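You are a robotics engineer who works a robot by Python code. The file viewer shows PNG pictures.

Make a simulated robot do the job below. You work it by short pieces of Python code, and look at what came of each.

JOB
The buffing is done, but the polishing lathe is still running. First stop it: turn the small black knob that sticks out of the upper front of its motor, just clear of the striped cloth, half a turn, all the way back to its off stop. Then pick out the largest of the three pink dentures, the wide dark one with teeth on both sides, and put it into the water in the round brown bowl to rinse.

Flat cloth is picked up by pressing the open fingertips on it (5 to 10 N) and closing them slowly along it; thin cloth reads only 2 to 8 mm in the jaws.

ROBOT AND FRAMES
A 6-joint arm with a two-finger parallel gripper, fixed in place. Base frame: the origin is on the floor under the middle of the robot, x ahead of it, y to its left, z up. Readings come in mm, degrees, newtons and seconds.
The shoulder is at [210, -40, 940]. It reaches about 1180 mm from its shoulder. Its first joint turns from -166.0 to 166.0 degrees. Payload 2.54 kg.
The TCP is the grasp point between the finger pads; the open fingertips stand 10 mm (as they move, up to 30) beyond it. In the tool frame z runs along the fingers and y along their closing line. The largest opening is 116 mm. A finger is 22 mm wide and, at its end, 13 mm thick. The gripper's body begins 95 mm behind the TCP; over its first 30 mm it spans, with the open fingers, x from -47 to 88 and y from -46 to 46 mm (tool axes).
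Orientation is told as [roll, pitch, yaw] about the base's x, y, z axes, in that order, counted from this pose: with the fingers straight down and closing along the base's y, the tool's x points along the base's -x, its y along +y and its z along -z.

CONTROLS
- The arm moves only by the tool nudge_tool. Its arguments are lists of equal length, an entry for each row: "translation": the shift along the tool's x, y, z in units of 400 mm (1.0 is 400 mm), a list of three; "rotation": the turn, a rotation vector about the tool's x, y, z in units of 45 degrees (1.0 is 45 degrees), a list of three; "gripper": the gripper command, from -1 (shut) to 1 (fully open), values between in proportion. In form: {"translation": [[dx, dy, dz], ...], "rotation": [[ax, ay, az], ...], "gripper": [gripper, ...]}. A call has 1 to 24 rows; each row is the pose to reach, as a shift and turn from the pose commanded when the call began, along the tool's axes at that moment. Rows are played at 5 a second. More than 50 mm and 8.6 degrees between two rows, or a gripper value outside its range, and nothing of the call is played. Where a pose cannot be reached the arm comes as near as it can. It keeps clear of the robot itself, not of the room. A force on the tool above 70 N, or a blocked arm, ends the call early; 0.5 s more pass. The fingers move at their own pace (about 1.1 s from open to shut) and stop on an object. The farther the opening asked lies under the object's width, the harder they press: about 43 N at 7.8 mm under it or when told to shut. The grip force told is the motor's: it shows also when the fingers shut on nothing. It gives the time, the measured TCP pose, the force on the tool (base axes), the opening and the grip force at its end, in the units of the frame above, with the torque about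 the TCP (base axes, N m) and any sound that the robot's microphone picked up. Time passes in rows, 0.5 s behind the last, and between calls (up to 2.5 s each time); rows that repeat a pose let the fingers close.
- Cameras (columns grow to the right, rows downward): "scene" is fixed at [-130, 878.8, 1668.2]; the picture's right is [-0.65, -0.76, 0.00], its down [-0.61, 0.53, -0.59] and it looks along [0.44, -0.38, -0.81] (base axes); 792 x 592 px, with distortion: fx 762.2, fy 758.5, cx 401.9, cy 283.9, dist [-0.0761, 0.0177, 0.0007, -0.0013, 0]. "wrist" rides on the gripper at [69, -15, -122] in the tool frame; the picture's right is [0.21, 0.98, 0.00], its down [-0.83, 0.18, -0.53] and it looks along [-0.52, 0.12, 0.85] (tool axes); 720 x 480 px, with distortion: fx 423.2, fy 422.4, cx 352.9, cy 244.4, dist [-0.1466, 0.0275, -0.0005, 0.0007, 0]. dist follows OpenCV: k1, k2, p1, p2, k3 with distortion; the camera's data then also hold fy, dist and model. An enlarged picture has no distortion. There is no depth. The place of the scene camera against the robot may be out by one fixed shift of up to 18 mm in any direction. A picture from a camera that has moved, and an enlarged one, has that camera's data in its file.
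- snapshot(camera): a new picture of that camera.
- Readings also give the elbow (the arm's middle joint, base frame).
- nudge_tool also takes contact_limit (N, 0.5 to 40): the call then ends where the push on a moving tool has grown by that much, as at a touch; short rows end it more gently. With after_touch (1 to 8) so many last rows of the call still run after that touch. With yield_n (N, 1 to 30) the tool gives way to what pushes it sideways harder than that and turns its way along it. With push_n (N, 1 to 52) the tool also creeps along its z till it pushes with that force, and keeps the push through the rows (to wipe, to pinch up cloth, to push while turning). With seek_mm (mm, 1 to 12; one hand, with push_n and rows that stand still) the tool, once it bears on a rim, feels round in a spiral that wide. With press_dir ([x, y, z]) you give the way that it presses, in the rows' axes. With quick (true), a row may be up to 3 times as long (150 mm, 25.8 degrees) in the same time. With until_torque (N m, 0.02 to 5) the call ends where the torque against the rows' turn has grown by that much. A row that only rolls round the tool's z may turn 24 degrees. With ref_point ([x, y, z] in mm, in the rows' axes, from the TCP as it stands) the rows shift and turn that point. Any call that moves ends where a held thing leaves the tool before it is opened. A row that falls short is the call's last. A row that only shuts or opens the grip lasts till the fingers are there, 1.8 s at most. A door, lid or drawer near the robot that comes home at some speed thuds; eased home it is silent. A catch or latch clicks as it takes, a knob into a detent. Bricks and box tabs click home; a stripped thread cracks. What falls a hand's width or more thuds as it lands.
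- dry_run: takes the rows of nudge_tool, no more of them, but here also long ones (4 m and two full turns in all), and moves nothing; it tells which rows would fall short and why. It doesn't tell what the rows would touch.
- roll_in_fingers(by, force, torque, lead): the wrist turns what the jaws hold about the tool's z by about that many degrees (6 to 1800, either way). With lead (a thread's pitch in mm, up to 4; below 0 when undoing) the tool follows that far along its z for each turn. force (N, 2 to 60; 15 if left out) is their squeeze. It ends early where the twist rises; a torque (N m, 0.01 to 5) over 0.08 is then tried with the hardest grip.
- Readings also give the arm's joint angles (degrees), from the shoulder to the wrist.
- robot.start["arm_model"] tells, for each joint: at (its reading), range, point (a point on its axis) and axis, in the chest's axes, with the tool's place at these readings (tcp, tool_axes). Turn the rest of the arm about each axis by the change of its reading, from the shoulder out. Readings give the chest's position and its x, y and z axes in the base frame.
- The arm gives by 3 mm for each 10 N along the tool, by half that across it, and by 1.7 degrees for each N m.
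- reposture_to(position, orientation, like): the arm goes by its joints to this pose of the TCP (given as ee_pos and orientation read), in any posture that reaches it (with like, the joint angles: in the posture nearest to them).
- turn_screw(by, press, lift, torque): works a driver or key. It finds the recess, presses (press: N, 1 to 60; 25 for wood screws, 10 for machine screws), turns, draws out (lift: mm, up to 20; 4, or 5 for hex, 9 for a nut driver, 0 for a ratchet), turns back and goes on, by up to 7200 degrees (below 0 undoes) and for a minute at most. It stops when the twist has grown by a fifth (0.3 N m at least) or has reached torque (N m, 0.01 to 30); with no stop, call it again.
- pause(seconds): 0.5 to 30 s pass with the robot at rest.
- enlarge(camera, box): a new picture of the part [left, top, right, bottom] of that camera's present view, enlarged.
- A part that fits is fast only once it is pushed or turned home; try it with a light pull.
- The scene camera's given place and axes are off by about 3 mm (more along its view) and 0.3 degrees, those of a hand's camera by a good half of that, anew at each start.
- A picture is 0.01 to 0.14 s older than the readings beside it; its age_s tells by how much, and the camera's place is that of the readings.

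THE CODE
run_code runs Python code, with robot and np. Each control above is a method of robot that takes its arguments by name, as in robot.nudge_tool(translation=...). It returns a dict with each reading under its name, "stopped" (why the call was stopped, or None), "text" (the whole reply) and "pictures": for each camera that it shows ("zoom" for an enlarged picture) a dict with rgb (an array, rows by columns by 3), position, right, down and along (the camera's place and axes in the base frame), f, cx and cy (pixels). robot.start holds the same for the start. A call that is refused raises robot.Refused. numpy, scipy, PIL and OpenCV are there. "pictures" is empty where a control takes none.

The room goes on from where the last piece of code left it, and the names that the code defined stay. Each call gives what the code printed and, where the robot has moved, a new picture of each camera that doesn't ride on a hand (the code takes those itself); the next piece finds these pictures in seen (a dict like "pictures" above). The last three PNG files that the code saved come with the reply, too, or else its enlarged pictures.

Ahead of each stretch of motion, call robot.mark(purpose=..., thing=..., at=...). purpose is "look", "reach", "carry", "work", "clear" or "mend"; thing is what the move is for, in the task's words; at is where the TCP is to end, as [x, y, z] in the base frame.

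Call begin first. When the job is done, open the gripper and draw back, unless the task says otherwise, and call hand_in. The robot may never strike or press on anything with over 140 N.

Request:
begin()

```text
The code runs in /workdir/runs/start0.
t: 0.0
ee_pos: [207.8, 451.0, 1230.8]
orientation: [-0.1, 0.0, 0.0]
ft_force: [0.6, 0.5, 0.1]
wrist_torque: [0.0, -0.02, -0.02]
gripper_width: 116.0
grasp_force: 0.0
joint angles: [-90.3, 0.8, 0.0, 76.6, 0.0, 89.9, 90.3]
elbow: [209.7, -33.8, 1387.5]
chest position: [210.8, 1.1, 940.0]
chest axes: [[1.0, 0.0, -0.0004], [0.0, 1.0, -0.0008], [0.0004, 0.0008, 1.0]]
at 0 s; pictures: scene
```

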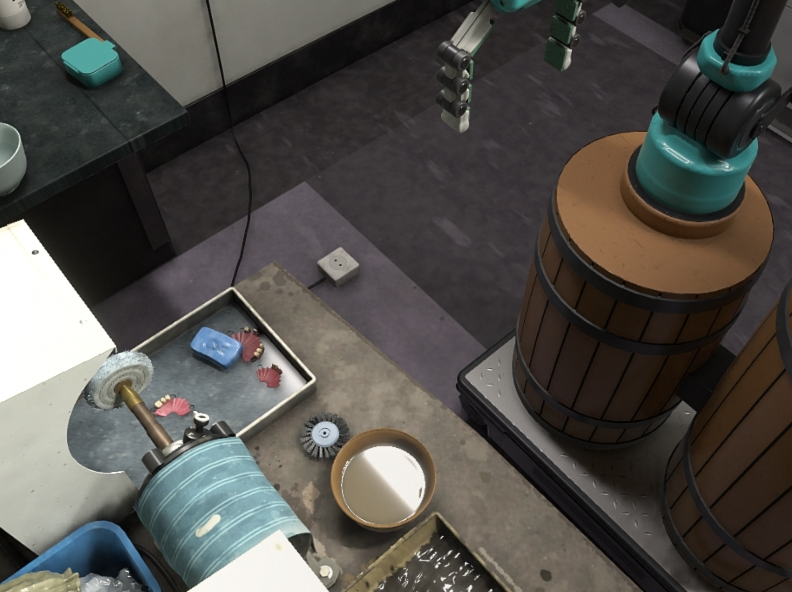

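```python
print(robot.start.keys())
print(robot.start['arm_model'])
from PIL import Image
r=robot.snapshot(camera='wrist')
print(r['text'])
W0=r['pictures']['wrist']
Image.fromarray(W0['rgb']).save('w0.png')
print({k:v for k,v in W0.items() if k!='rgb'})
S0=robot.start['pictures']['scene']
print({k:v for k,v in S0.items() if k!='rgb'})
z1=robot.enlarge(camera='scene',box=[130,380,270,490])['pictures']['zoom']
Image.fromarray(z1['rgb']).save('z1.png')
z2=robot.enlarge(camera='scene',box=[140,290,330,440])['pictures']['zoom']
Image.fromarray(z2['rgb']).save('z2.png')
print({k:v for k,v in z1.items() if k!='rgb'})
```

```text
dict_keys(['stopped', 'text', 't', 'ee_pos', 'orientation', 'ft_force', 'wrist_torque', 'gripper_width', 'grasp_force', 'joint angles', 'elbow', 'chest position', 'chest axes', 'pictures', 'arm_model'])
{'at': [-90.35, 0.76, 0.0, 76.57, 0.02, 89.93, 90.33], 'range': [[-164.0, 164.0], [-52.0, 84.0], [0.0, 0.0], [28.0, 167.0], [-164.0, 164.0], [-115.0, 115.0], [-172.0, 172.0]], 'point': [[-0.3, -40.6, -159.2], [-0.4, -40.8, 0.8], [-0.5, -39.1, 134.3], [-0.6, -35.2, 445.9], [-3.0, 348.7, 537.9], [-3.6, 448.7, 538.0], [-3.6, 448.8, 473.0]], 'axis': [[0.0004, 0.0008, -1.0], [0.0, 0.0, 0.0], [0.0, 0.0, 0.0], [0.0, 0.0, 0.0], [-0.0061, 1.0, 0.0008], [-1.0, -0.0061, 0.0], [0.0, 0.002, -1.0]], 'slides': [False, False, False, False, False, False, False], 'tcp': [-3.6, 449.2, 293.0], 'tool_axes': [[-1.0, -0.0003, 0.0], [-0.0003, 1.0, 0.002], [0.0, 0.002, -1.0]]}
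taken
{'position': array([ 138.4,  435.6, 1351.9]), 'right': array([-0.2153,  0.9765,  0.0012]), 'down': array([0.8264, 0.1815, 0.533 ]), 'along': array([ 0.5202,  0.1157, -0.8462]), 'f': 423.2, 'cx': 352.9, 'cy': 244.4, 'fy': 422.4, 'dist': array([-0.1466,  0.0275, -0.0005,  0.0007,  0.    ]), 'model': 'radial', 'age_s': 0.095}
{'position': array([-130. ,  878.8, 1668.2]), 'right': array([-0.6527, -0.7577,  0.    ]), 'down': array([-0.6137,  0.5287, -0.5864]), 'along': array([ 0.4443, -0.3827, -0.81  ]), 'f': 762.2, 'cx': 401.9, 'cy': 283.9, 'fy': 758.5, 'dist': array([-0.0761,  0.0177,  0.0007, -0.0013,  0.    ]), 'model': 'radial', 'age_s': 0.113}
{'position': array([-130. ,  878.8, 1668.2]), 'right': array([-0.6527, -0.7577,  0.    ]), 'down': array([-0.6137,  0.5287, -0.5864]), 'along': array([ 0.4443, -0.3827, -0.81  ]), 'f': 3961.1, 'cx': 1455.2, 'cy': -503.2, 'age_s': 0.095}
at 3 s; pictures: w0.png, z1.png, z2.png
```

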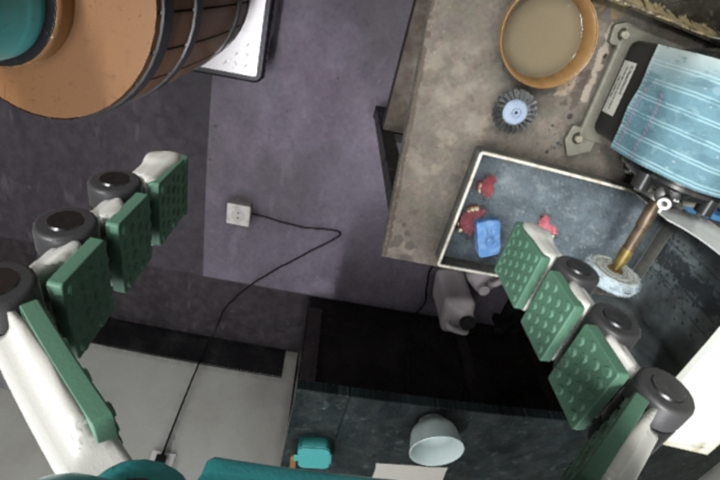

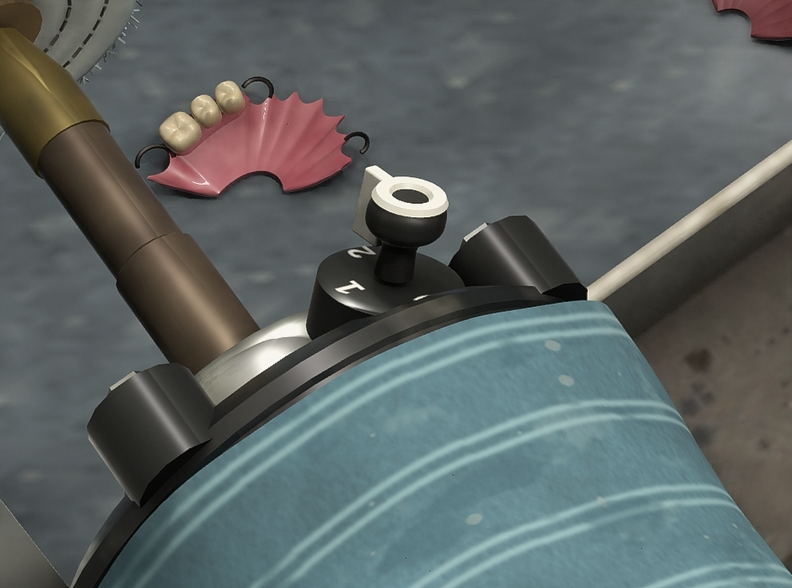

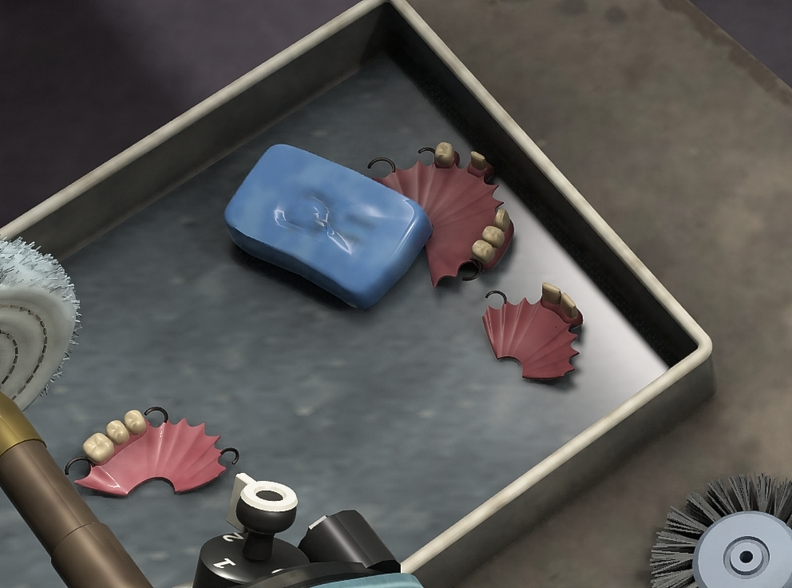

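```python
def zoom(cam,box,name):
    z=robot.enlarge(camera=cam,box=box)['pictures']['zoom']
    Image.fromarray(z['rgb']).save(name)
    print(name,z['rgb'].shape,z['f'],z['cx'],z['cy'])
    return z
zw1=zoom('wrist',[610,160,720,240],'zw1.png')
zw2=zoom('wrist',[430,160,580,270],'zw2.png')
zs3=zoom('scene',[170,400,240,452],'zs3.png')
```

```text
zw1.png (482, 720, 3) 2106.5 -1353.6 490.7
zw2.png (482, 720, 3) 1763.8 -298.6 369.9
zs3.png (588, 792, 3) 8410.0 2583.8 -1293.0
at 6 s; pictures: zw1.png, zw2.png, zs3.png
```

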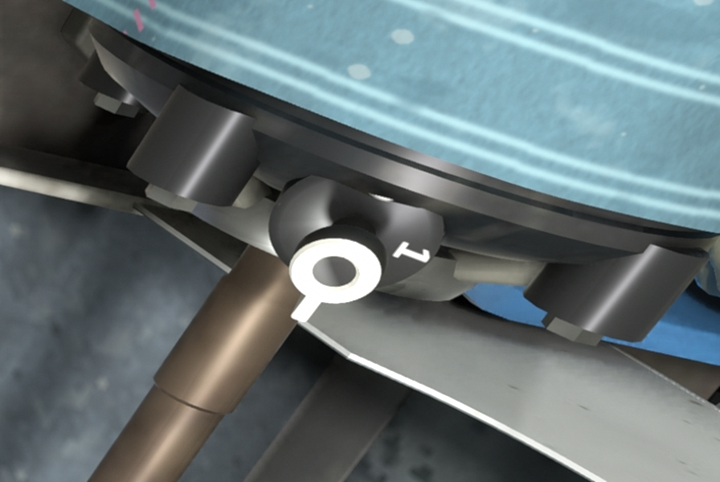

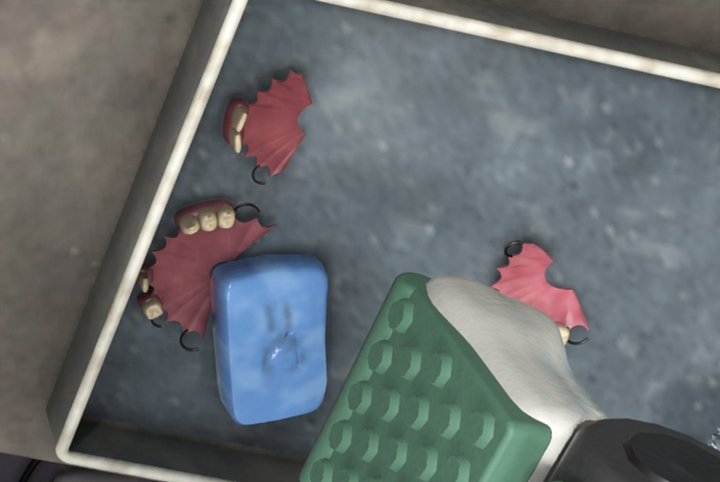

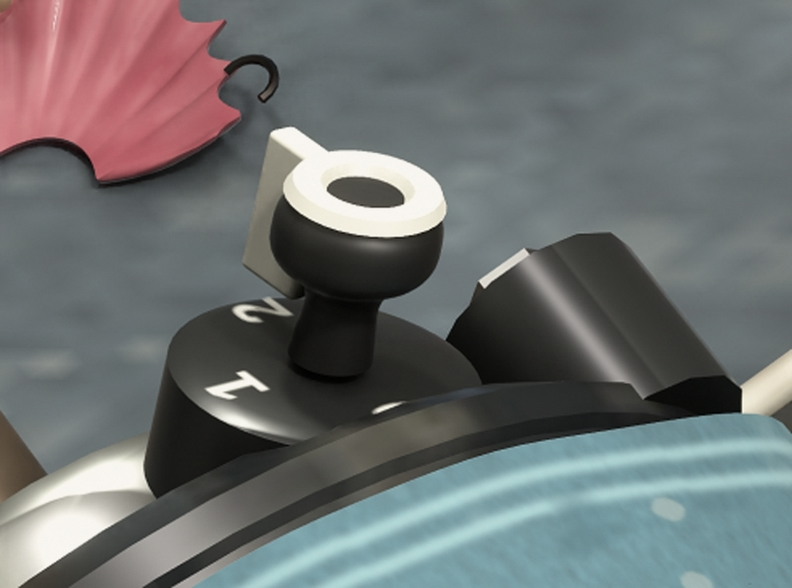

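```python
import cv2
np.set_printoptions(precision=2,suppress=True)
def ray(p,uv):
    fy=p.get('fy',p['f'])
    if 'dist' in p:
        K=np.array([[p['f'],0,p['cx']],[0,fy,p['cy']],[0,0,1]])
        x,y=cv2.undistortPointsIter(np.array([[uv]],float),K,np.array(p['dist']),None,None,(3,100,1e-9))[0,0]
    else:
        x=(uv[0]-p['cx'])/p['f'];y=(uv[1]-p['cy'])/fy
    d=np.array(p['along'])+x*np.array(p['right'])+y*np.array(p['down'])
    return np.array(p['position'],float),d/np.linalg.norm(d)
def tri(*obs):
    A=np.zeros((3,3));b=np.zeros(3);rs=[]
    for p,uv in obs:
        o,d=ray(p,uv);M=np.eye(3)-np.outer(d,d);A+=M;b+=M@o;rs.append((o,M))
    X=np.linalg.solve(A,b)
    return X,[round(float(np.linalg.norm(M@(X-o))),1) for o,M in rs]
def onz(p,uv,z):
    o,d=ray(p,uv);return o+d*(z-o[2])/d[2]
def proj(p,X):
    v=np.array(X,float)-p['position'];x=v@p['right']/(v@p['along']);y=v@p['down']/(v@p['along'])
    if 'dist' in p:
        k1,k2,p1,p2,k3=p['dist'];r2=x*x+y*y;s=1+k1*r2+k2*r2*r2
        x,y=x*s+2*p1*x*y+p2*(r2+2*x*x),y*s+p1*(r2+2*y*y)+2*p2*x*y
    return np.array([p['cx']+p['f']*x,p['cy']+p.get('fy',p['f'])*y])
def gap(a,b):
    o1,d1=ray(*a);o2,d2=ray(*b);n=np.cross(d1,d2);n/=np.linalg.norm(n);return n*((o2-o1)@n)
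pts={'knobtop':((zs3,(365,190)),(zw1,(336,271))),
'ptr tip':((zs3,(282,130)),(zw1,(298,320))),
'one':((zs3,(237,385)),(zw1,(412,252))),
'zero':((zs3,(388,408)),(zw1,(383,198))),
'tooth big':((z2,(444,152)),(zw2,(151,309))),
'tooth3 a':((z2,(483,250)),(zw2,(226,215))),
'tooth3 b':((z2,(493,235)),(zw2,(208,218))),
'small clasp':((z2,(495,293)),(zw2,(254,179))),
'tray corner':((z2,(706,350)),(W0,(479,150))),
'tray corner2':((S0,(232,289)),(W0,(439,266))),
'brush':((S0,(325,433)),(W0,(515,111))),
'bowl c':((S0,(384,478)),(W0,(548,34))),
'table corner':((S0,(274,263)),(W0,(382,256))),
}
for k,v in pts.items(): print(k,*tri(*v),gap(*v))
```

```text
knobtop [252.91 809.8  971.69] [4.2, 4.2] [-7.22 -1.79 -3.84]
ptr tip [265.09 812.12 968.52] [3.9, 3.9] [-6.66 -1.56 -3.66]
one [247.49 828.18 965.5 ] [4.1, 4.1] [-7.07 -1.78 -3.72]
zero [239.13 818.71 961.29] [3.9, 3.9] [-6.85 -1.81 -3.47]
tooth big [430.89 673.07 783.52] [4.7, 4.7] [-7.99 -1.66 -4.73]
tooth3 a [387.35 685.49 784.93] [5.0, 5.0] [-8.53 -2.11 -4.59]
tooth3 b [389.85 679.49 785.2 ] [5.0, 5.0] [-8.64 -2.13 -4.66]
small clasp [372.68 691.33 781.62] [4.7, 4.7] [-8.13 -2.12 -4.21]
tray corner [298.4  652.18 795.35] [6.9, 6.9] [-12.12  -4.23  -4.96]
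tray corner2 [491.06 655.35 800.76] [2.9, 2.9] [-4.77 -0.63 -3.27]
brush [234.97 684.75 786.11] [6.0, 6.0] [-10.61  -4.22  -3.54]
bowl c [130.55 674.4  820.87] [6.1, 6.1] [-10.77  -5.36  -2.11]
table corner [518.6  570.23 760.15] [3.7, 3.7] [-6.11 -0.91 -4.09]
at 6 s; pictures: none, as the robot has not moved
```

```python
zf1=zoom('scene',[400,40,532,139],'zf1.png')
zf2=zoom('scene',[500,0,632,99],'zf2.png')
from scipy.spatial.transform import Rotation as Rot
R0=np.diag([-1.,1,-1])
def Rof(rpy): return Rot.from_euler('xyz',rpy,degrees=True).as_matrix()@R0
Rs=Rof(robot.start['orientation']);ps=np.array(robot.start['ee_pos'])
for z,s,n in((zf1,1,'zf1.png'),(zf2,-1,'zf2.png')):
    im=z['rgb'].copy()
    for x in(-11,11):
        for y in (58,71):
            for zz in (10,):
                u=proj(z,ps+Rs@[x,s*y,zz]);cv2.circle(im,tuple(int(a) for a in u),3,(255,0,0) if y==58 else (0,0,255),-1)
    Image.fromarray(im).save(n)
im=cv2.resize(W0['rgb'],None,fx=2,fy=2,interpolation=cv2.INTER_CUBIC)
for s in (1,-1):
  for x in(-11,11):
        for y in (58,71):
                u=proj(W0,ps+Rs@[x,s*y,10])*2;cv2.circle(im,tuple(int(a) for a in u),3,(255,0,0) if y==58 else (0,0,255),-1)
Image.fromarray(im).save('w0m.png')
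```

```text
zf1.png (588, 792, 3) 4400.1 21.1 1430.5
zf2.png (588, 792, 3) 4314.8 -548.1 1646.4
at 9 s; pictures: zf1.png, zf2.png, w0m.png
```

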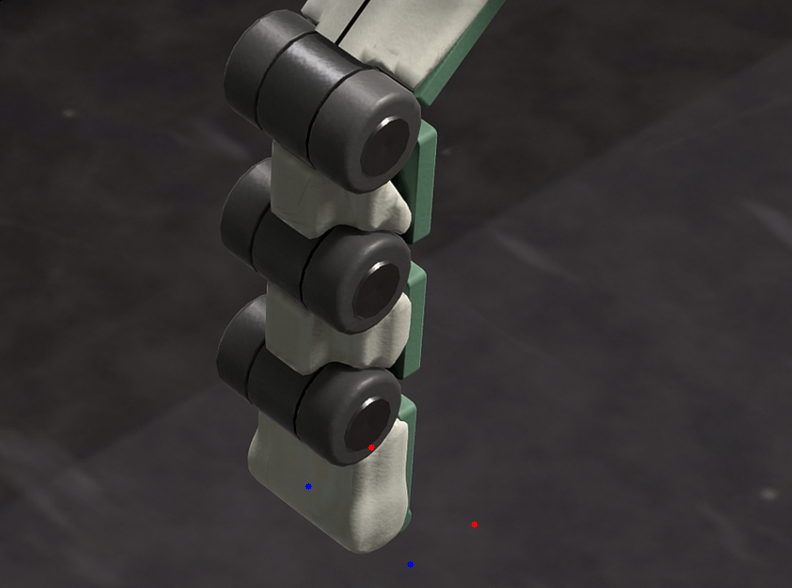

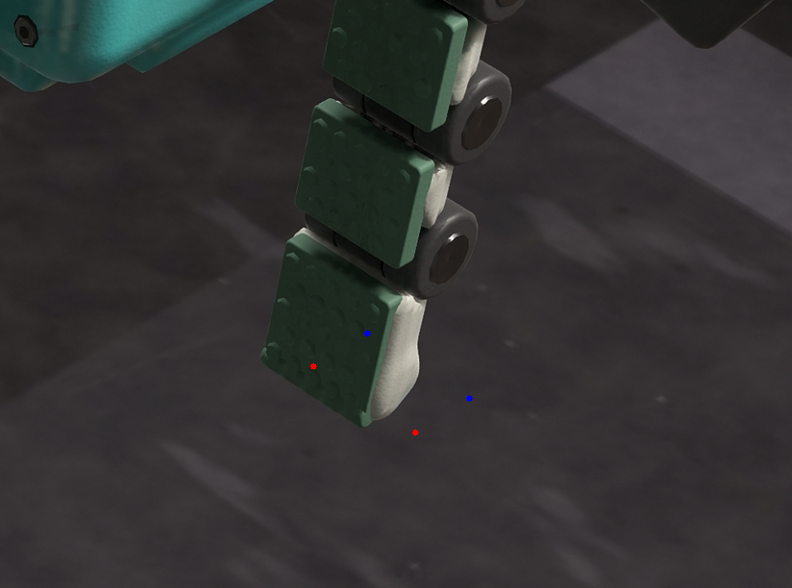

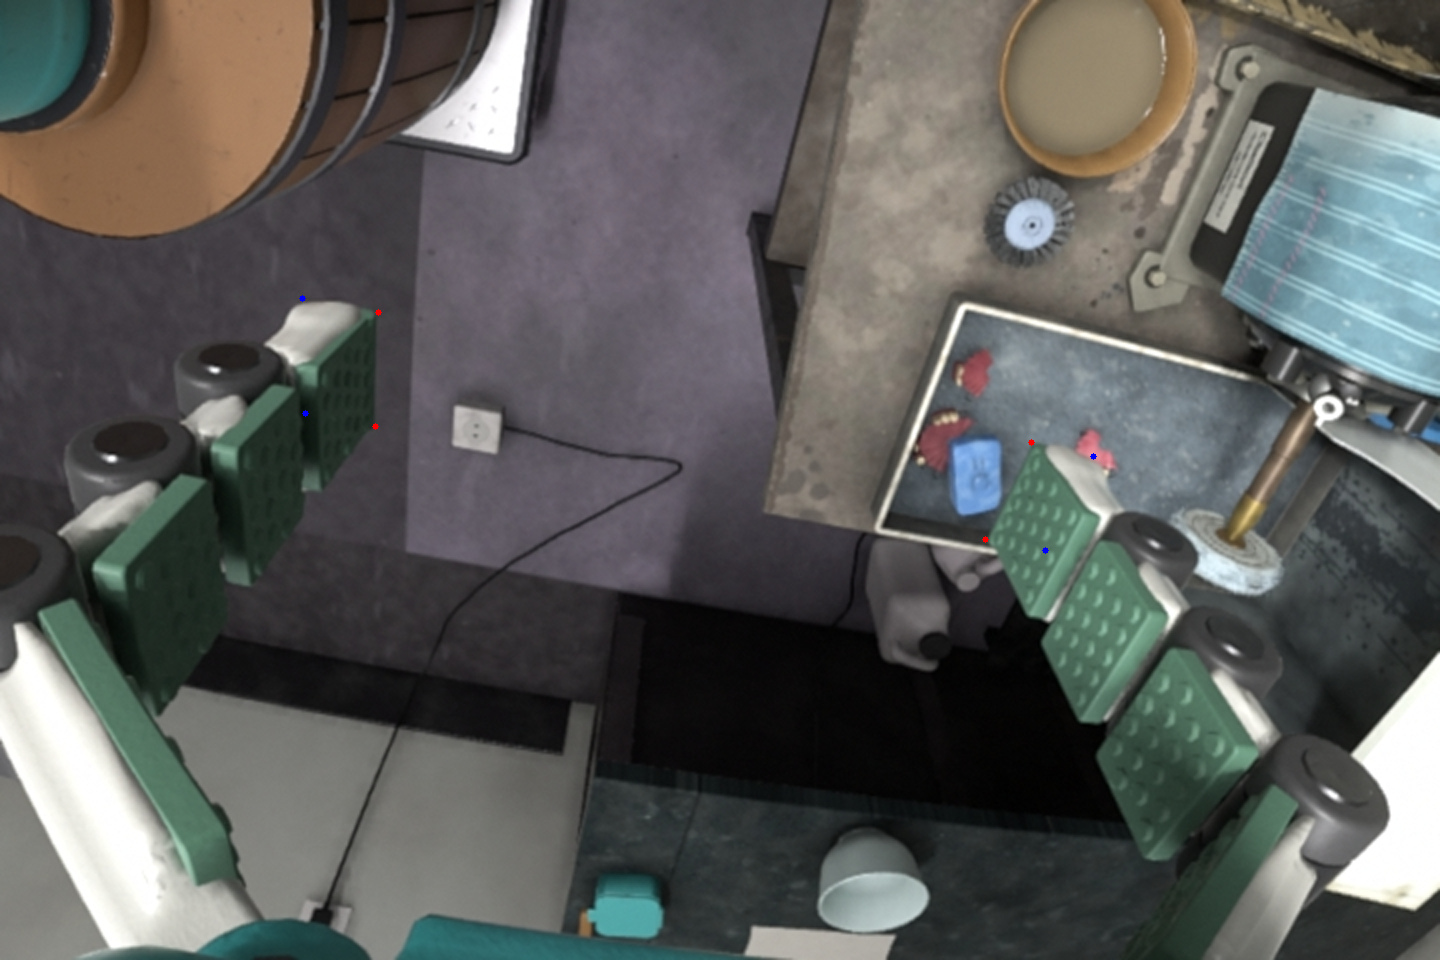

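```python
from scipy.optimize import least_squares
def sh(p,s):
    q=dict(p);q['position']=np.array(p['position'])+s;return q
good=['knobtop','ptr tip','one','zero','tooth big','tooth3 a','tooth3 b','small clasp','brush']
fo=[(zf2,(259,360),[-11,-58,10]),(zf2,(366,428),[11,-58,10]),(zf1,(412,524),[11,58,10])]
def res(s):
    r=[]
    for k in good:
        a,b=pts[k];r+=list(gap((sh(a[0],s),a[1]),b)/2)
    for z,uv,t in fo:
        o,d=ray(sh(z,s),uv);r+=list(np.cross(ps+Rs@t-o,d))
    return np.array(r+list(s/12))
sol=least_squares(res,np.zeros(3));SS=sol.x;print(SS,sol.fun)
for k,(a,b) in pts.items(): print(k,*tri((sh(a[0],SS),a[1]),b))
zk=zoom('wrist',[640,180,690,220],'zk.png')
```

```text
[ -4.05 -10.19  -4.58] [-0.26 -0.06 -0.14 -0.03 -0.01 -0.02 -0.17 -0.04 -0.09 -0.01 -0.   -0.
 -0.81 -0.17 -0.48 -0.92 -0.23 -0.49 -0.98 -0.24 -0.53 -0.67 -0.17 -0.35
 -1.51 -0.6  -0.5   0.14  0.44 -0.36 -0.08  0.94 -1.07  0.28  0.89 -0.51
 -0.34 -0.85 -0.38]
knobtop [247.28 801.3  977.75] [0.3, 0.3]
ptr tip [259.23 803.55 974.71] [0.0, 0.0]
one [242.   819.46 971.53] [0.2, 0.2]
zero [233.77 810.18 967.39] [0.0, 0.0]
tooth big [420.93 666.84 795.05] [1.0, 1.0]
tooth3 a [378.55 679.12 795.82] [1.1, 1.1]
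tooth3 b [380.97 673.22 796.16] [1.1, 1.1]
small clasp [364.26 684.88 792.37] [0.8, 0.8]
tray corner [291.63 646.58 805.1 ] [2.7, 2.7]
tray corner2 [479.22 649.35 812.95] [0.6, 0.6]
brush [229.52 678.76 795.15] [1.7, 1.7]
bowl c [126.86 668.83 828.31] [1.7, 1.7]
table corner [505.45 566.16 774.26] [0.1, 0.1]
zk.png (482, 720, 3) 4497.5 -3266.1 759.7
at 12 s; pictures: zk.png
```

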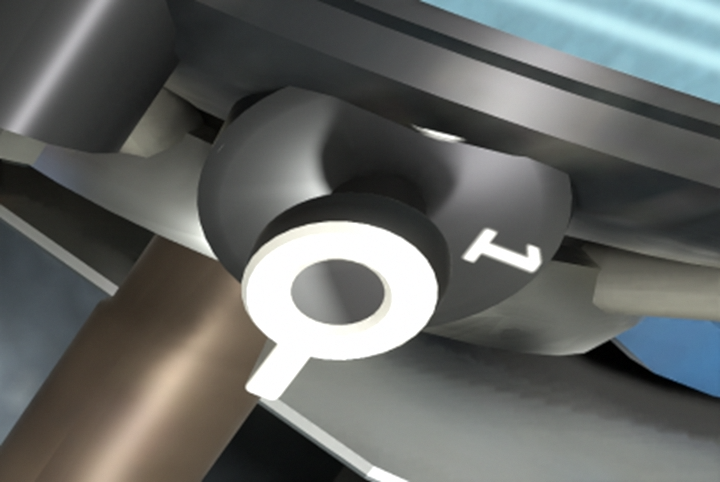

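```python
zs3c=sh(zs3,SS);z1c=sh(z1,SS);z2c=sh(z2,SS);S0c=sh(S0,SS)
base_obs=[(zs3c,u) for u in [(168,350),(180,326),(215,305),(260,297),(185,392),(230,426),(290,443),(400,319),(450,346),(480,378)]]+[(zk,u) for u in [(199,190),(207,240),(240,288),(215,145),(250,107),(288,87),(572,200),(555,250),(510,295),(450,322)]]
ring_obs=[(zk,u) for u in [(291,291),(385,293),(338,259),(338,325)]]+[(zs3c,u) for u in [(327,188),(403,196),(362,177),(368,208)]]
def nrm(v): v=np.array(v,float);return v/np.linalg.norm(v)
def cres(obs,c,n,r):
    out=[]
    for p,u in obs:
        o,d=ray(p,u);X=o+d*((c-o)@n)/(d@n);out.append(np.linalg.norm(X-c)-r)
    return out
def f(x):
    c=x[:3];n=nrm([x[3],x[4],1])
    return np.array(cres(ring_obs,c,n,x[5])+cres(base_obs,c-n*x[6],n,x[7]))
s=least_squares(f,[247,801,978,0,-0.4,4,18,18]);print(s.x,s.fun)
Kc=s.x[:3];Kn=nrm([s.x[3],s.x[4],1]);print(Kc,Kn,np.degrees(np.arccos(Kn[2])))
def circ(c,n,r,N=60):
    a=nrm(np.cross(n,[0,1,0.1]));b=np.cross(n,a)
    return [c+r*(np.cos(t)*a+np.sin(t)*b) for t in np.linspace(0,2*np.pi,N)]
def draw(p,curves,name,sc=1):
    im=cv2.resize(p['rgb'],None,fx=sc,fy=sc,interpolation=cv2.INTER_CUBIC)
    for cv_ in curves:
        P=np.array([(proj(p,X)+.5)*sc-.5 for X in cv_]).round().astype(np.int32)
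        if len(P)==1: cv2.circle(im,tuple(int(a) for a in P[0]),3,(0,255,0),-1)
        else: cv2.polylines(im,[P],False,(255,0,0),1)
    Image.fromarray(im).save(name)
cur=[circ(Kc,Kn,s.x[5]),circ(Kc,Kn,8),circ(Kc-Kn*s.x[6],Kn,s.x[7]),circ(Kc-Kn*s.x[6],Kn,4.2),[Kc,Kc-Kn*s.x[6]]]
draw(zs3c,cur,'a.png');draw(zk,cur,'b.png')
# spindle
for k,v in {'sp1':((z1c,(152,255)),(zw1,(192,400))),}.items(): print(k,*tri(*v))
```

```text
[247.4  801.28 977.36   0.39  -0.82   3.28  18.24  13.92] [ 0.11  0.22  0.29  0.    0.33 -0.17 -0.3  -0.46  0.    0.11  0.28  0.16
 -0.01  0.34 -0.29 -0.16 -0.11  0.16 -0.14 -0.2   0.08 -0.01  0.18  0.12
  0.15 -0.12 -0.26 -0.29]
[247.4  801.28 977.36] [ 0.29 -0.61  0.74] 42.262686652349835
sp1 [300.09 842.68 923.45] [0.4, 0.4]
at 12 s; pictures: a.png, b.png
```

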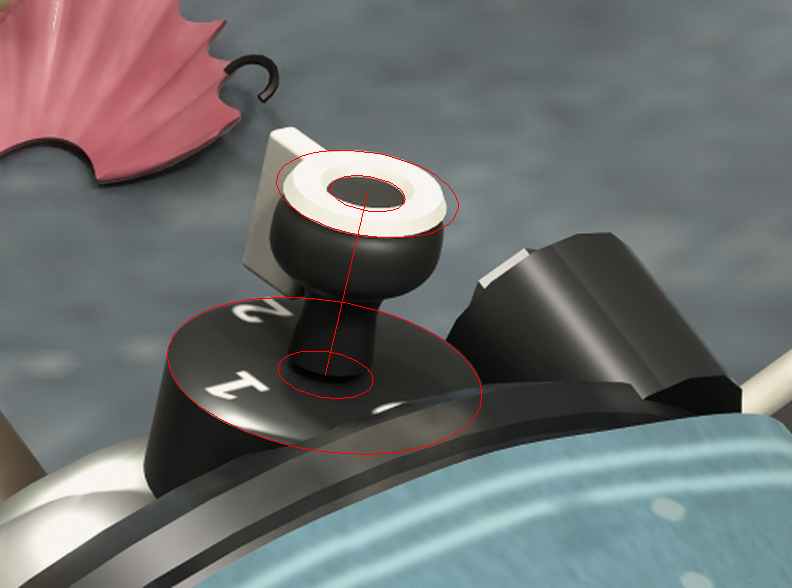

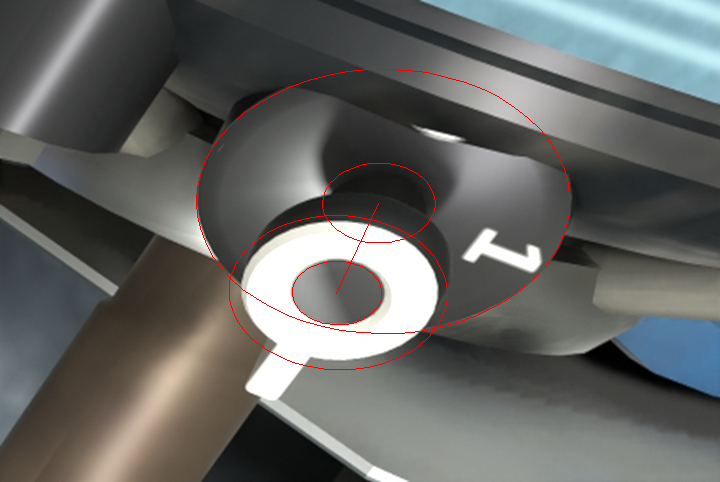

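```python
def plane(p,u1,u2):
    o,d1=ray(p,u1);_,d2=ray(p,u2);return o,nrm(np.cross(d1,d2))
o1,n1=plane(z1c,(72,148),(214,345));o2,n2=plane(zw1,(135,481),(262,295))
ax=nrm(np.cross(n1,n2));ax*=np.sign(ax[0]);P=np.linalg.solve([n1,n2,ax],[n1@o1,n2@o2,ax@Kc]);print(ax,P,Kn@ax)
print('knob radial',np.linalg.norm(Kc-P))
axh=nrm([ax[0],ax[1],0])
fl=[(zs3c,u) for u in [(200,478),(350,417),(520,382),(630,383)]]+[(zk,u) for u in [(330,100),(415,125),(520,156),(719,215)]]
s2=least_squares(lambda x:cres(fl,P+axh*x[0],axh,x[1]),[-15,70]);print(s2.x,s2.fun)
fc=circ(P+axh*s2.x[0],axh,s2.x[1],200)
draw(z1c,[fc],'a.png');draw(zw1,[fc],'b.png')
def kco(X):
    v=np.array(X)-Kc;h=v@Kn;return round(h,1),round(np.linalg.norm(v-h*Kn),1)
for dx,dr in((0,0),(-4,3),(-8,5),(-12,6)):
    c=np.array([kco(X) for X in circ(P+axh*(s2.x[0]+dx),axh,s2.x[1]+dr,400)])
    print(dx,dr,c[np.argmin(c[:,1]+1000*(c[:,0]<-60))], c[(c[:,1]<26)][:,0].max() if (c[:,1]<26).any() else None)
for k,v in {'lug bolt':((z1c,(476,230)),(zw1,(170,203))),'dot1':((z1c,(553,346)),(zw1,(358,71))),'dot2':((z1c,(566,381)),(zw1,(402,36))),'hood corner':((S0c,(115,347)),(W0,(667,443))),'wheel':((S0c,(121,386)),(W0,(614,270)))}.items():
    X,e=tri(*v);print(k,X,e,kco(X))
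```

```text
[ 1.   -0.    0.02] [248.51 843.22 921.25] 0.3044084650965438
knob radial 70.05936060585177
[-15.05  57.74] [ 0.91  0.07 -0.53  0.36  3.89  0.62 -2.16 -3.16]
0 0 [-15.9   9.8] -15.8
-4 3 [-14.2  14.5] -14.1
-8 5 [-13.4  18.9] -13.3
-12 6 [-13.7  23. ] -13.5
lug bolt [251.53 791.86 942.18] [0.8, 0.8] (np.float64(-19.1), np.float64(31.3))
dot1 [213.05 795.76 959.46] [0.1, 0.1] (np.float64(-19.8), np.float64(33.7))
dot2 [204.63 797.96 961.18] [0.1, 0.1] (np.float64(-22.3), np.float64(40.0))
hood corner [ 358.93  816.   1114.49] [69.3, 69.3] (np.float64(124.9), np.float64(126.0))
wheel [369.85 844.41 919.74] [0.8, 0.8] (np.float64(-33.4), np.float64(138.1))
at 12 s; pictures: a.png, b.png
```

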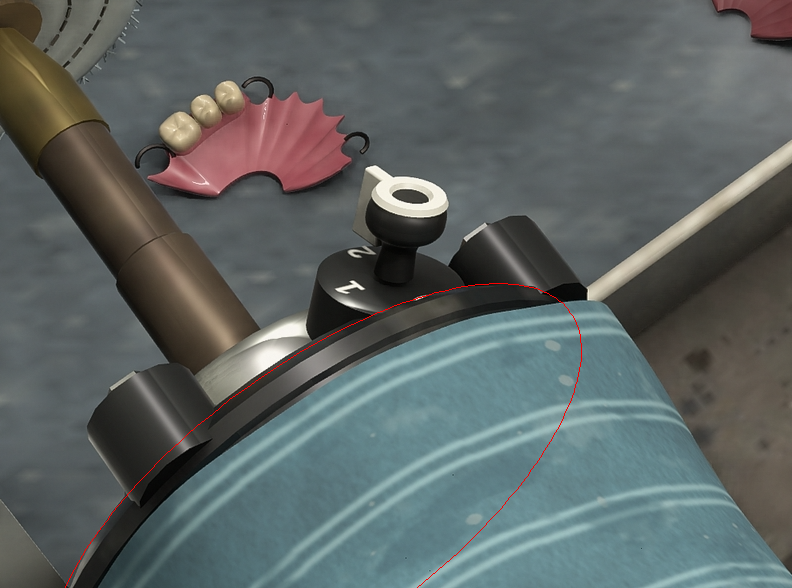

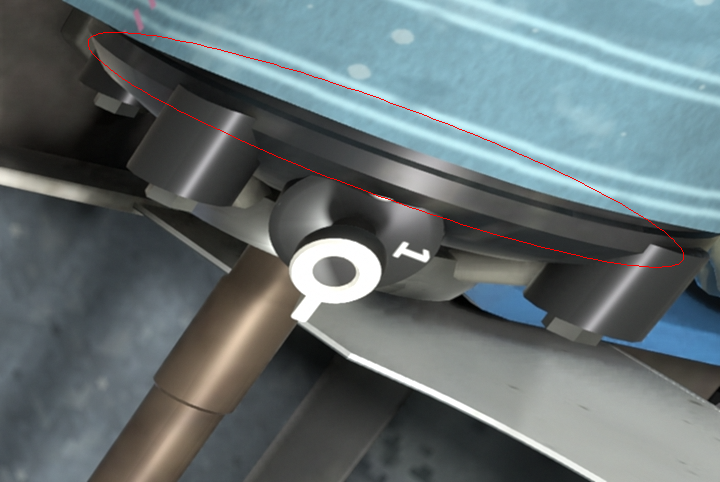

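```python
o1,n1=plane(S0c,(115,347),(22,220));o2,n2=plane(W0,(719,329),(680,378))
a=nrm(np.cross(n1,n2));Ph=np.linalg.solve([n1,n2,[1,0,0]],[n1@o1,n2@o2,300]);print('hood edge',a,Ph,onz(S0c,(115,347),Ph[2]),onz(S0c,(22,220),Ph[2]))
ptr=tri((zs3c,(282,130)),(zk,(260,394)))[0]-Kc;print(ptr,kco(ptr+Kc))
Kn=nrm([0.29,-0.595,0.75])
def frame(z,xhint):
    z=nrm(z);x=nrm(np.array(xhint)-z*(np.array(xhint)@z));return np.column_stack([x,np.cross(z,x),z])
Rk=frame(-Kn,-ptr);print(Rk)
cmd={'p':ps.copy(),'R':Rs.copy(),'w':116.}
def g(w): return float(np.clip(w/58-1,-1,1))
def rows(poses):
    p0,Rc=cmd['p'],cmd['R']
    return dict(translation=[(Rc.T@(p-p0)/400).tolist() for p,R,w in poses],rotation=[(Rot.from_matrix(Rc.T@R).as_rotvec(degrees=True)/45).tolist() for p,R,w in poses],gripper=[g(w) for p,R,w in poses])
def slerp(Ra,Rb,t): return Ra@Rot.from_rotvec(Rot.from_matrix(Ra.T@Rb).as_rotvec()*t).as_matrix()
def ease(n): t=np.arange(1,n+1)/n;return (1-np.cos(np.pi*t))/2
def bez(P,t):
    P=[np.array(p,float) for p in P]
    while len(P)>1:P=[a*(1-t)+b*t for a,b in zip(P,P[1:])]
    return P[0]
def path(ctrl,R,w,n,rfast=1.0):
    return [(bez([cmd['p']]+list(ctrl),t),slerp(cmd['R'],R,min(1,t*rfast)),w) for t in ease(n)]
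def steps(poses):
    q=[(cmd['p'],cmd['R'],0)]+poses
    return max(np.linalg.norm(b[0]-a[0]) for a,b in zip(q,q[1:])),max(np.degrees(Rot.from_matrix(a[1].T@b[1]).magnitude()) for a,b in zip(q,q[1:]))
def go(poses,**k):
    global last
    last=robot.nudge_tool(**rows(poses),**k);print(last['text'])
    if last['stopped']: cmd.update(p=np.array(last['ee_pos']),R=Rof(last['orientation']))
    else: cmd.update(p=poses[-1][0].copy(),R=poses[-1][1].copy())
    cmd['w']=poses[-1][2]
    return last
pre=Kc+Kn*65
pp=path([pre+Kn*90,pre],Rk,36,14);print(steps(pp))
Rz=lambda d:Rot.from_euler('z',d,degrees=True).as_matrix()
print(robot.dry_run(**rows(pp+[(Kc+Kn*20,Rk@Rz(-d),36) for d in (0,45,90,135,170)]))['text'])
```

```text
hood edge [1.   0.   0.04] [ 300.    835.11 1092.06] [ 292.24  835.09 1092.06] [ 488.98  835.54 1092.06]
[11.77  2.26 -2.68] (np.float64(0.1), np.float64(12.3))
[[-0.96 -0.01 -0.29]
 [-0.19  0.78  0.59]
 [ 0.22  0.62 -0.75]]
(np.float64(47.758868724023216), np.float64(4.671449299807007))
every row is in reach
at 15 s; pictures: scene
```

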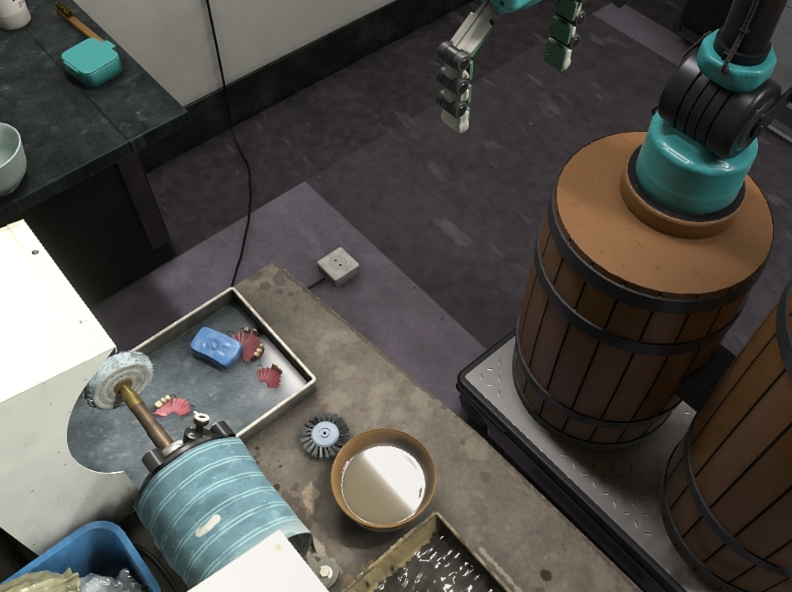

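```python
robot.mark(purpose='reach',thing='small black knob of the lathe',at=(Kc+Kn*18).tolist())
go(pp)
W1=robot.snapshot(camera='wrist')['pictures']['wrist']
cur=[circ(Kc,Kn,3.3),circ(Kc-Kn*18.2,Kn,13.9),[Kc,Kc-Kn*18.2]]
draw(W1,cur,'w1.png',2)
```

```text
t: 18.0
ee_pos: [264.7, 763.6, 1026.0]
orientation: [39.8, 13.0, 11.2]
ft_force: [0.9, -0.7, -0.4]
wrist_torque: [0.0, 0.01, 0.01]
gripper_width: 36.0
grasp_force: 0.1
joint angles: [-79.1, 25.9, 0.0, 109.0, 28.3, 58.0, 64.3]
elbow: [245.9, 149.3, 1337.6]
joints allow a turn about the tool's z of: [100.0, -230.0]
chest position: [210.4, 1.6, 939.4]
chest axes: [[1.0, 0.0, -0.0006], [0.0, 1.0, -0.0016], [0.0006, 0.0016, 1.0]]
at 18 s; pictures: scene, w1.png
```

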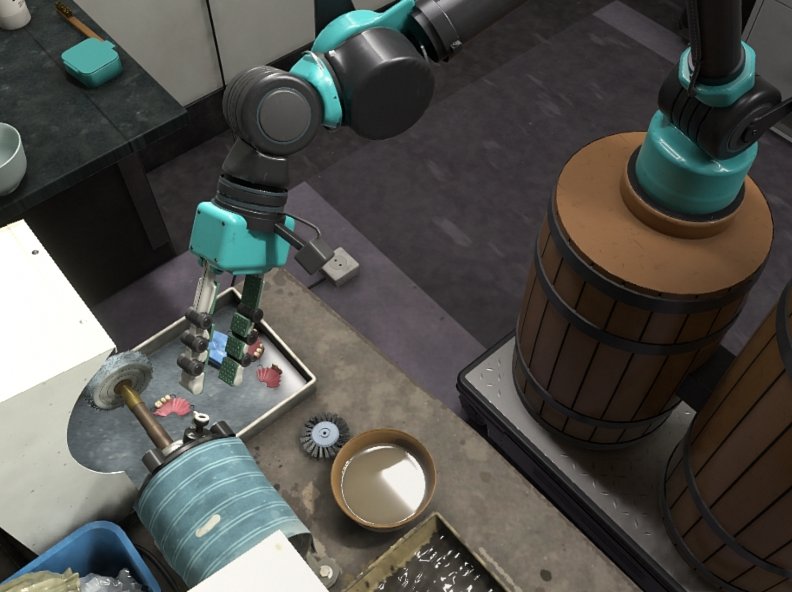

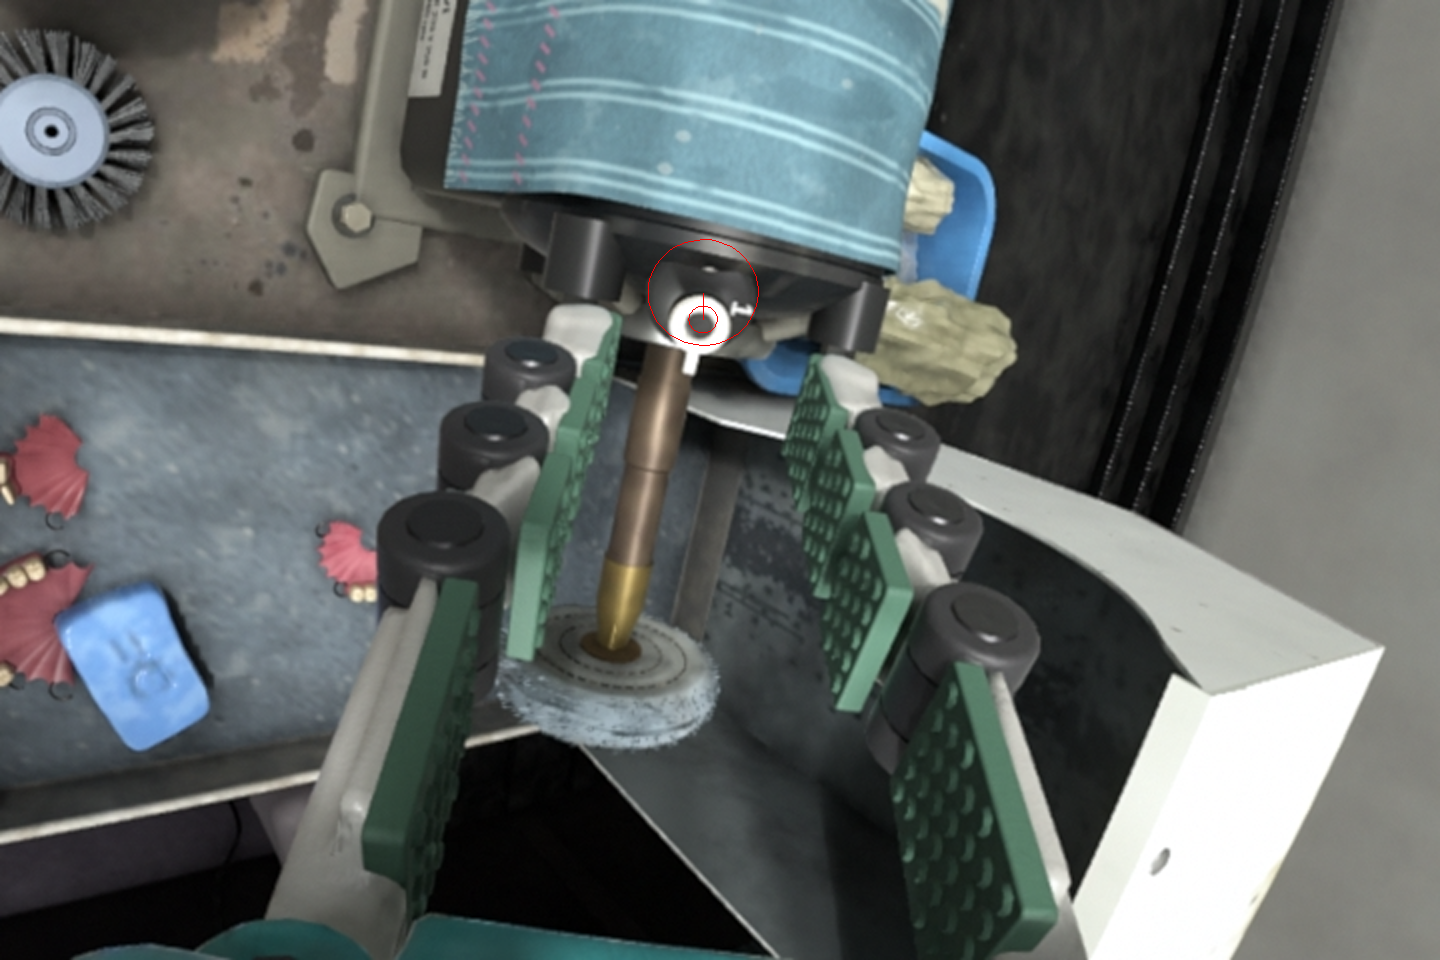

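```python
zk2=zoom('wrist',[290,100,430,240],'zk2.png')
zs4=sh(zoom('scene',[160,350,270,440],'zs4.png'),SS)
p1=np.array(last['ee_pos']);R1=Rof(last['orientation'])
tips=[[p1+R1@[x,y,z] for x,z in((-11,10),(-11,28),(11,28),(11,10))] for y in(-18,18)]
draw(zk2,cur+tips,'zk2.png');draw(zs4,cur+tips,'zs4.png')
zd2=zoom('wrist',[0,200,150,400],'zd2.png')
print(cmd['p'],p1,Rot.from_matrix(cmd['R'].T@R1).as_rotvec(degrees=True))
```

```text
zk2.png (482, 720, 3) 1422.2 335.5 496.9
zs4.png (588, 792, 3) 4882.5 1600.8 -426.4
zd2.png (482, 720, 3) 890.3 925.4 104.6
[ 266.24  762.61 1026.09] [ 264.7  763.6 1026. ] [-0.02  0.24 -0.03]
at 22 s; pictures: zk2.png, zs4.png, zd2.png
```

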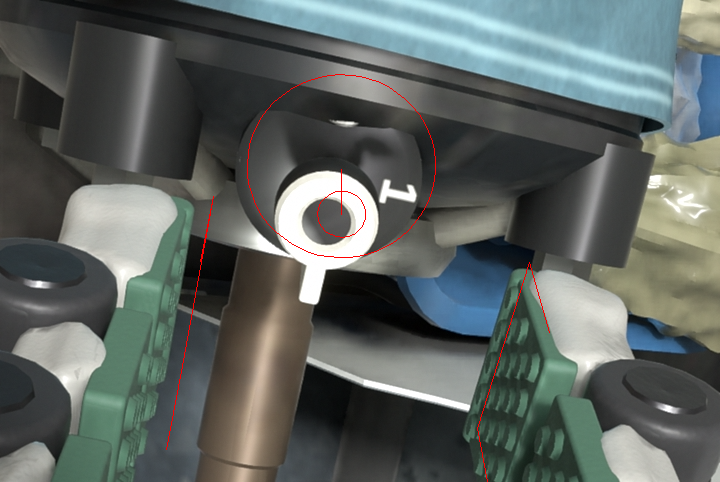

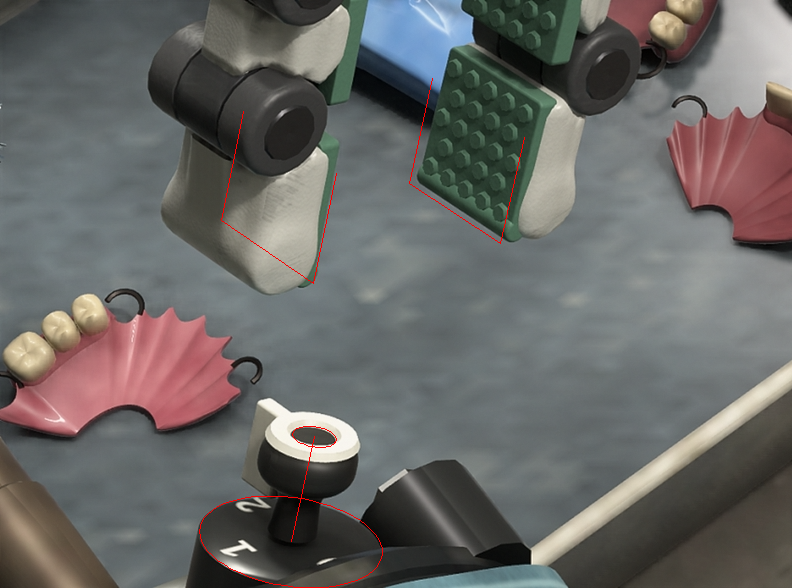

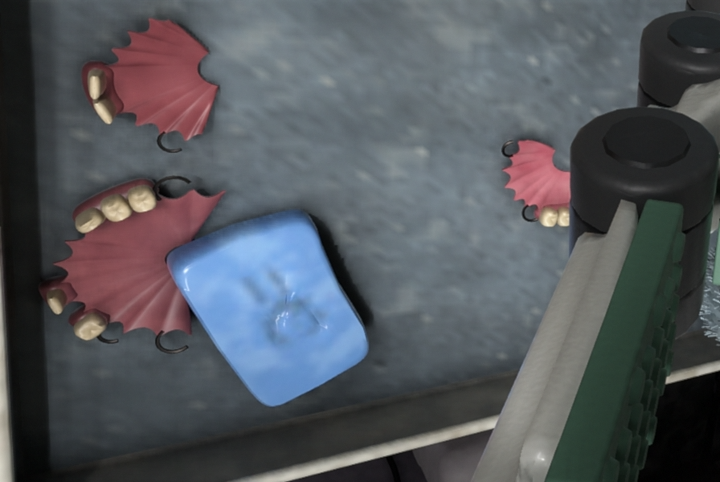

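```python
for p in (W1,zk2,zd2): print({k:(np.round(v,4).tolist() if k!='model' else v) for k,v in p.items() if k!='rgb'})
print(R1.T@(W1['position']-p1),R1.T@W1['along'],Rs.T@(W0['position']-ps),Rs.T@W0['along'])
draw(W1,cur+tips,'w1.png',5)
Image.open('w1.png').crop((1300,500,2300,1250)).save('w1.png')
print(tri((zs4,(313,437)),(zk2,(326,215))),tri((zk,(338,292)),(zk2,(326,215))),tri((zk,(338,292)),(zk2,(326,215)),(zs4,(313,437))))
```

```text
{'position': [235.6, 665.5, 1123.7], 'right': [-0.213, 0.7218, 0.6584], 'down': [0.9443, -0.0207, 0.3282], 'along': [0.2506, 0.6918, -0.6773], 'f': 423.2, 'cx': 352.9, 'cy': 244.4, 'fy': 422.4, 'dist': [-0.1466, 0.0275, -0.0005, 0.0007, 0.0], 'model': 'radial', 'age_s': 0.094}
{'position': [235.2, 665.7, 1121.7], 'right': [-0.2121, 0.7239, 0.6565], 'down': [0.9444, -0.0211, 0.3283], 'along': [0.2515, 0.6896, -0.6792], 'f': 1422.2, 'cx': 335.5, 'cy': 496.9, 'age_s': 0.103}
{'position': [235.2, 665.7, 1121.7], 'right': [-0.2121, 0.7239, 0.6565], 'down': [0.9444, -0.0211, 0.3283], 'along': [0.2515, 0.6896, -0.6791], 'f': 890.3, 'cx': 925.4, 'cy': 104.6, 'age_s': 0.103}
[  68.36  -15.51 -122.89] [-0.52  0.12  0.84] [  69.4   -15.61 -121.07] [-0.52  0.12  0.85]
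(array([248.42, 801.12, 974.87]), [0.4, 0.4]) (array([247.92, 802.06, 975.07]), [1.1, 1.1]) (array([247.89, 801.3 , 975.97]), [1.0, 1.1, 0.3])
at 22 s; pictures: w1.png
```

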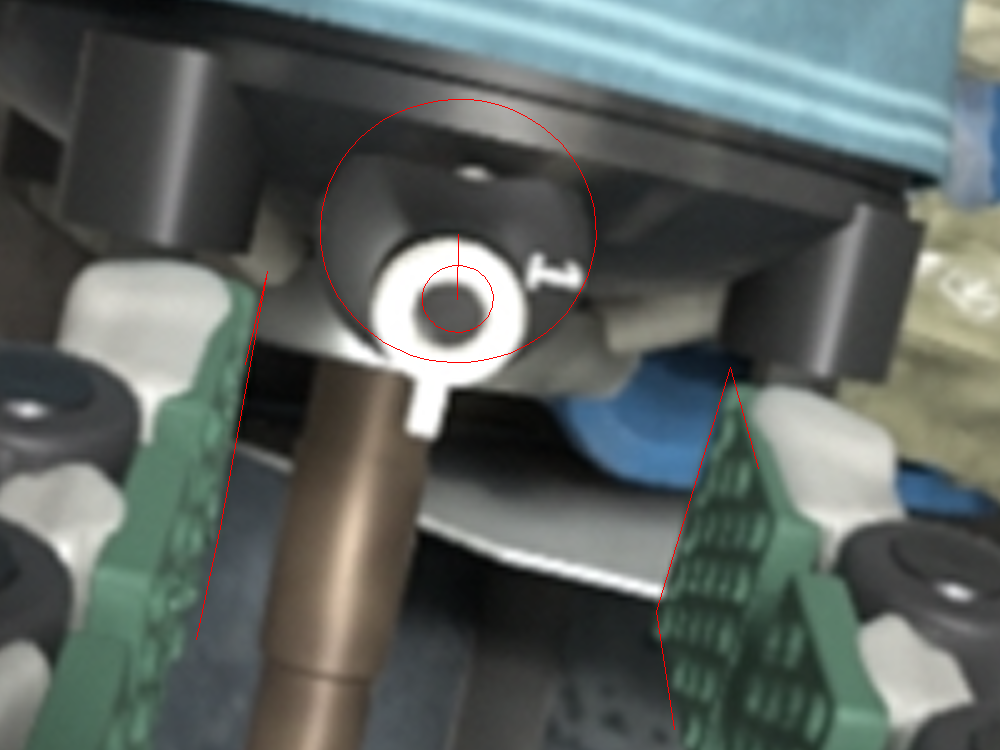

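```python
r=robot.snapshot(camera='wrist');print(r.keys());W2=r['pictures']['wrist']
for p in (W0,zw1,zk,W1,zk2,W2): print(p['position'],np.round(p['right'],4).tolist(),np.round(p['along'],4).tolist())
def camR(p): 
    U,_,V=np.linalg.svd(np.column_stack([p['right'],p['down'],p['along']]));return U@V
A=Rs.T@camR(W0);B=R1.T@camR(W1);print(Rot.from_matrix(A.T@B).as_rotvec(degrees=True))
CT=slerp(A,B,.5);ct=np.array([69,-15.3,-122])
def tcp_from(p):
    R=camR(p)@CT.T;return p['position']-R@ct,R
pn,Rn=tcp_from(W2);print(pn,cmd['p'],Rot.from_matrix(cmd['R'].T@Rn).as_rotvec(degrees=True))
print(tcp_from(zk)[0],ps)
tips=[[pn+Rn@[x,y,z] for x,z in((-11,10),(-11,28),(11,28),(11,10))] for y in(-18,18)]
K2=np.array([248.4,801.1,974.9])
cur=[circ(K2,Kn,3.3),circ(K2-Kn*18.2,Kn,13.9),[K2,K2-Kn*18.2]]
draw(zk2,cur+tips,'zk2.png');draw(zs4,cur+tips,'zs4.png')
print(Rn.T@(K2-pn))
```

```text
dict_keys(['stopped', 'text', 'taken', 'pictures'])
[ 138.4  435.6 1351.9] [-0.2153, 0.9765, 0.0012] [0.5202, 0.1157, -0.8462]
[ 138.4  435.6 1351.9] [-0.2153, 0.9765, 0.0012] [0.5203, 0.1157, -0.8462]
[ 138.4  435.6 1351.9] [-0.2153, 0.9765, 0.0012] [0.5202, 0.1157, -0.8462]
[ 235.6  665.5 1123.7] [-0.213, 0.7218, 0.6584] [0.2506, 0.6918, -0.6773]
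[ 235.2  665.7 1121.7] [-0.2121, 0.7239, 0.6565] [0.2515, 0.6896, -0.6792]
[ 235.2  665.7 1121.7] [-0.2121, 0.7239, 0.6565] [0.2515, 0.6896, -0.6791]
[-0.15 -0.08 -0.04]
[ 265.51  762.85 1024.12] [ 266.24  762.61 1026.09] [0.14 0.1  0.08]
[ 207.22  450.75 1229.78] [ 207.8  451.  1230.8]
[-1.81 -0.49 64.61]
at 25 s; pictures: zk2.png, zs4.png
```

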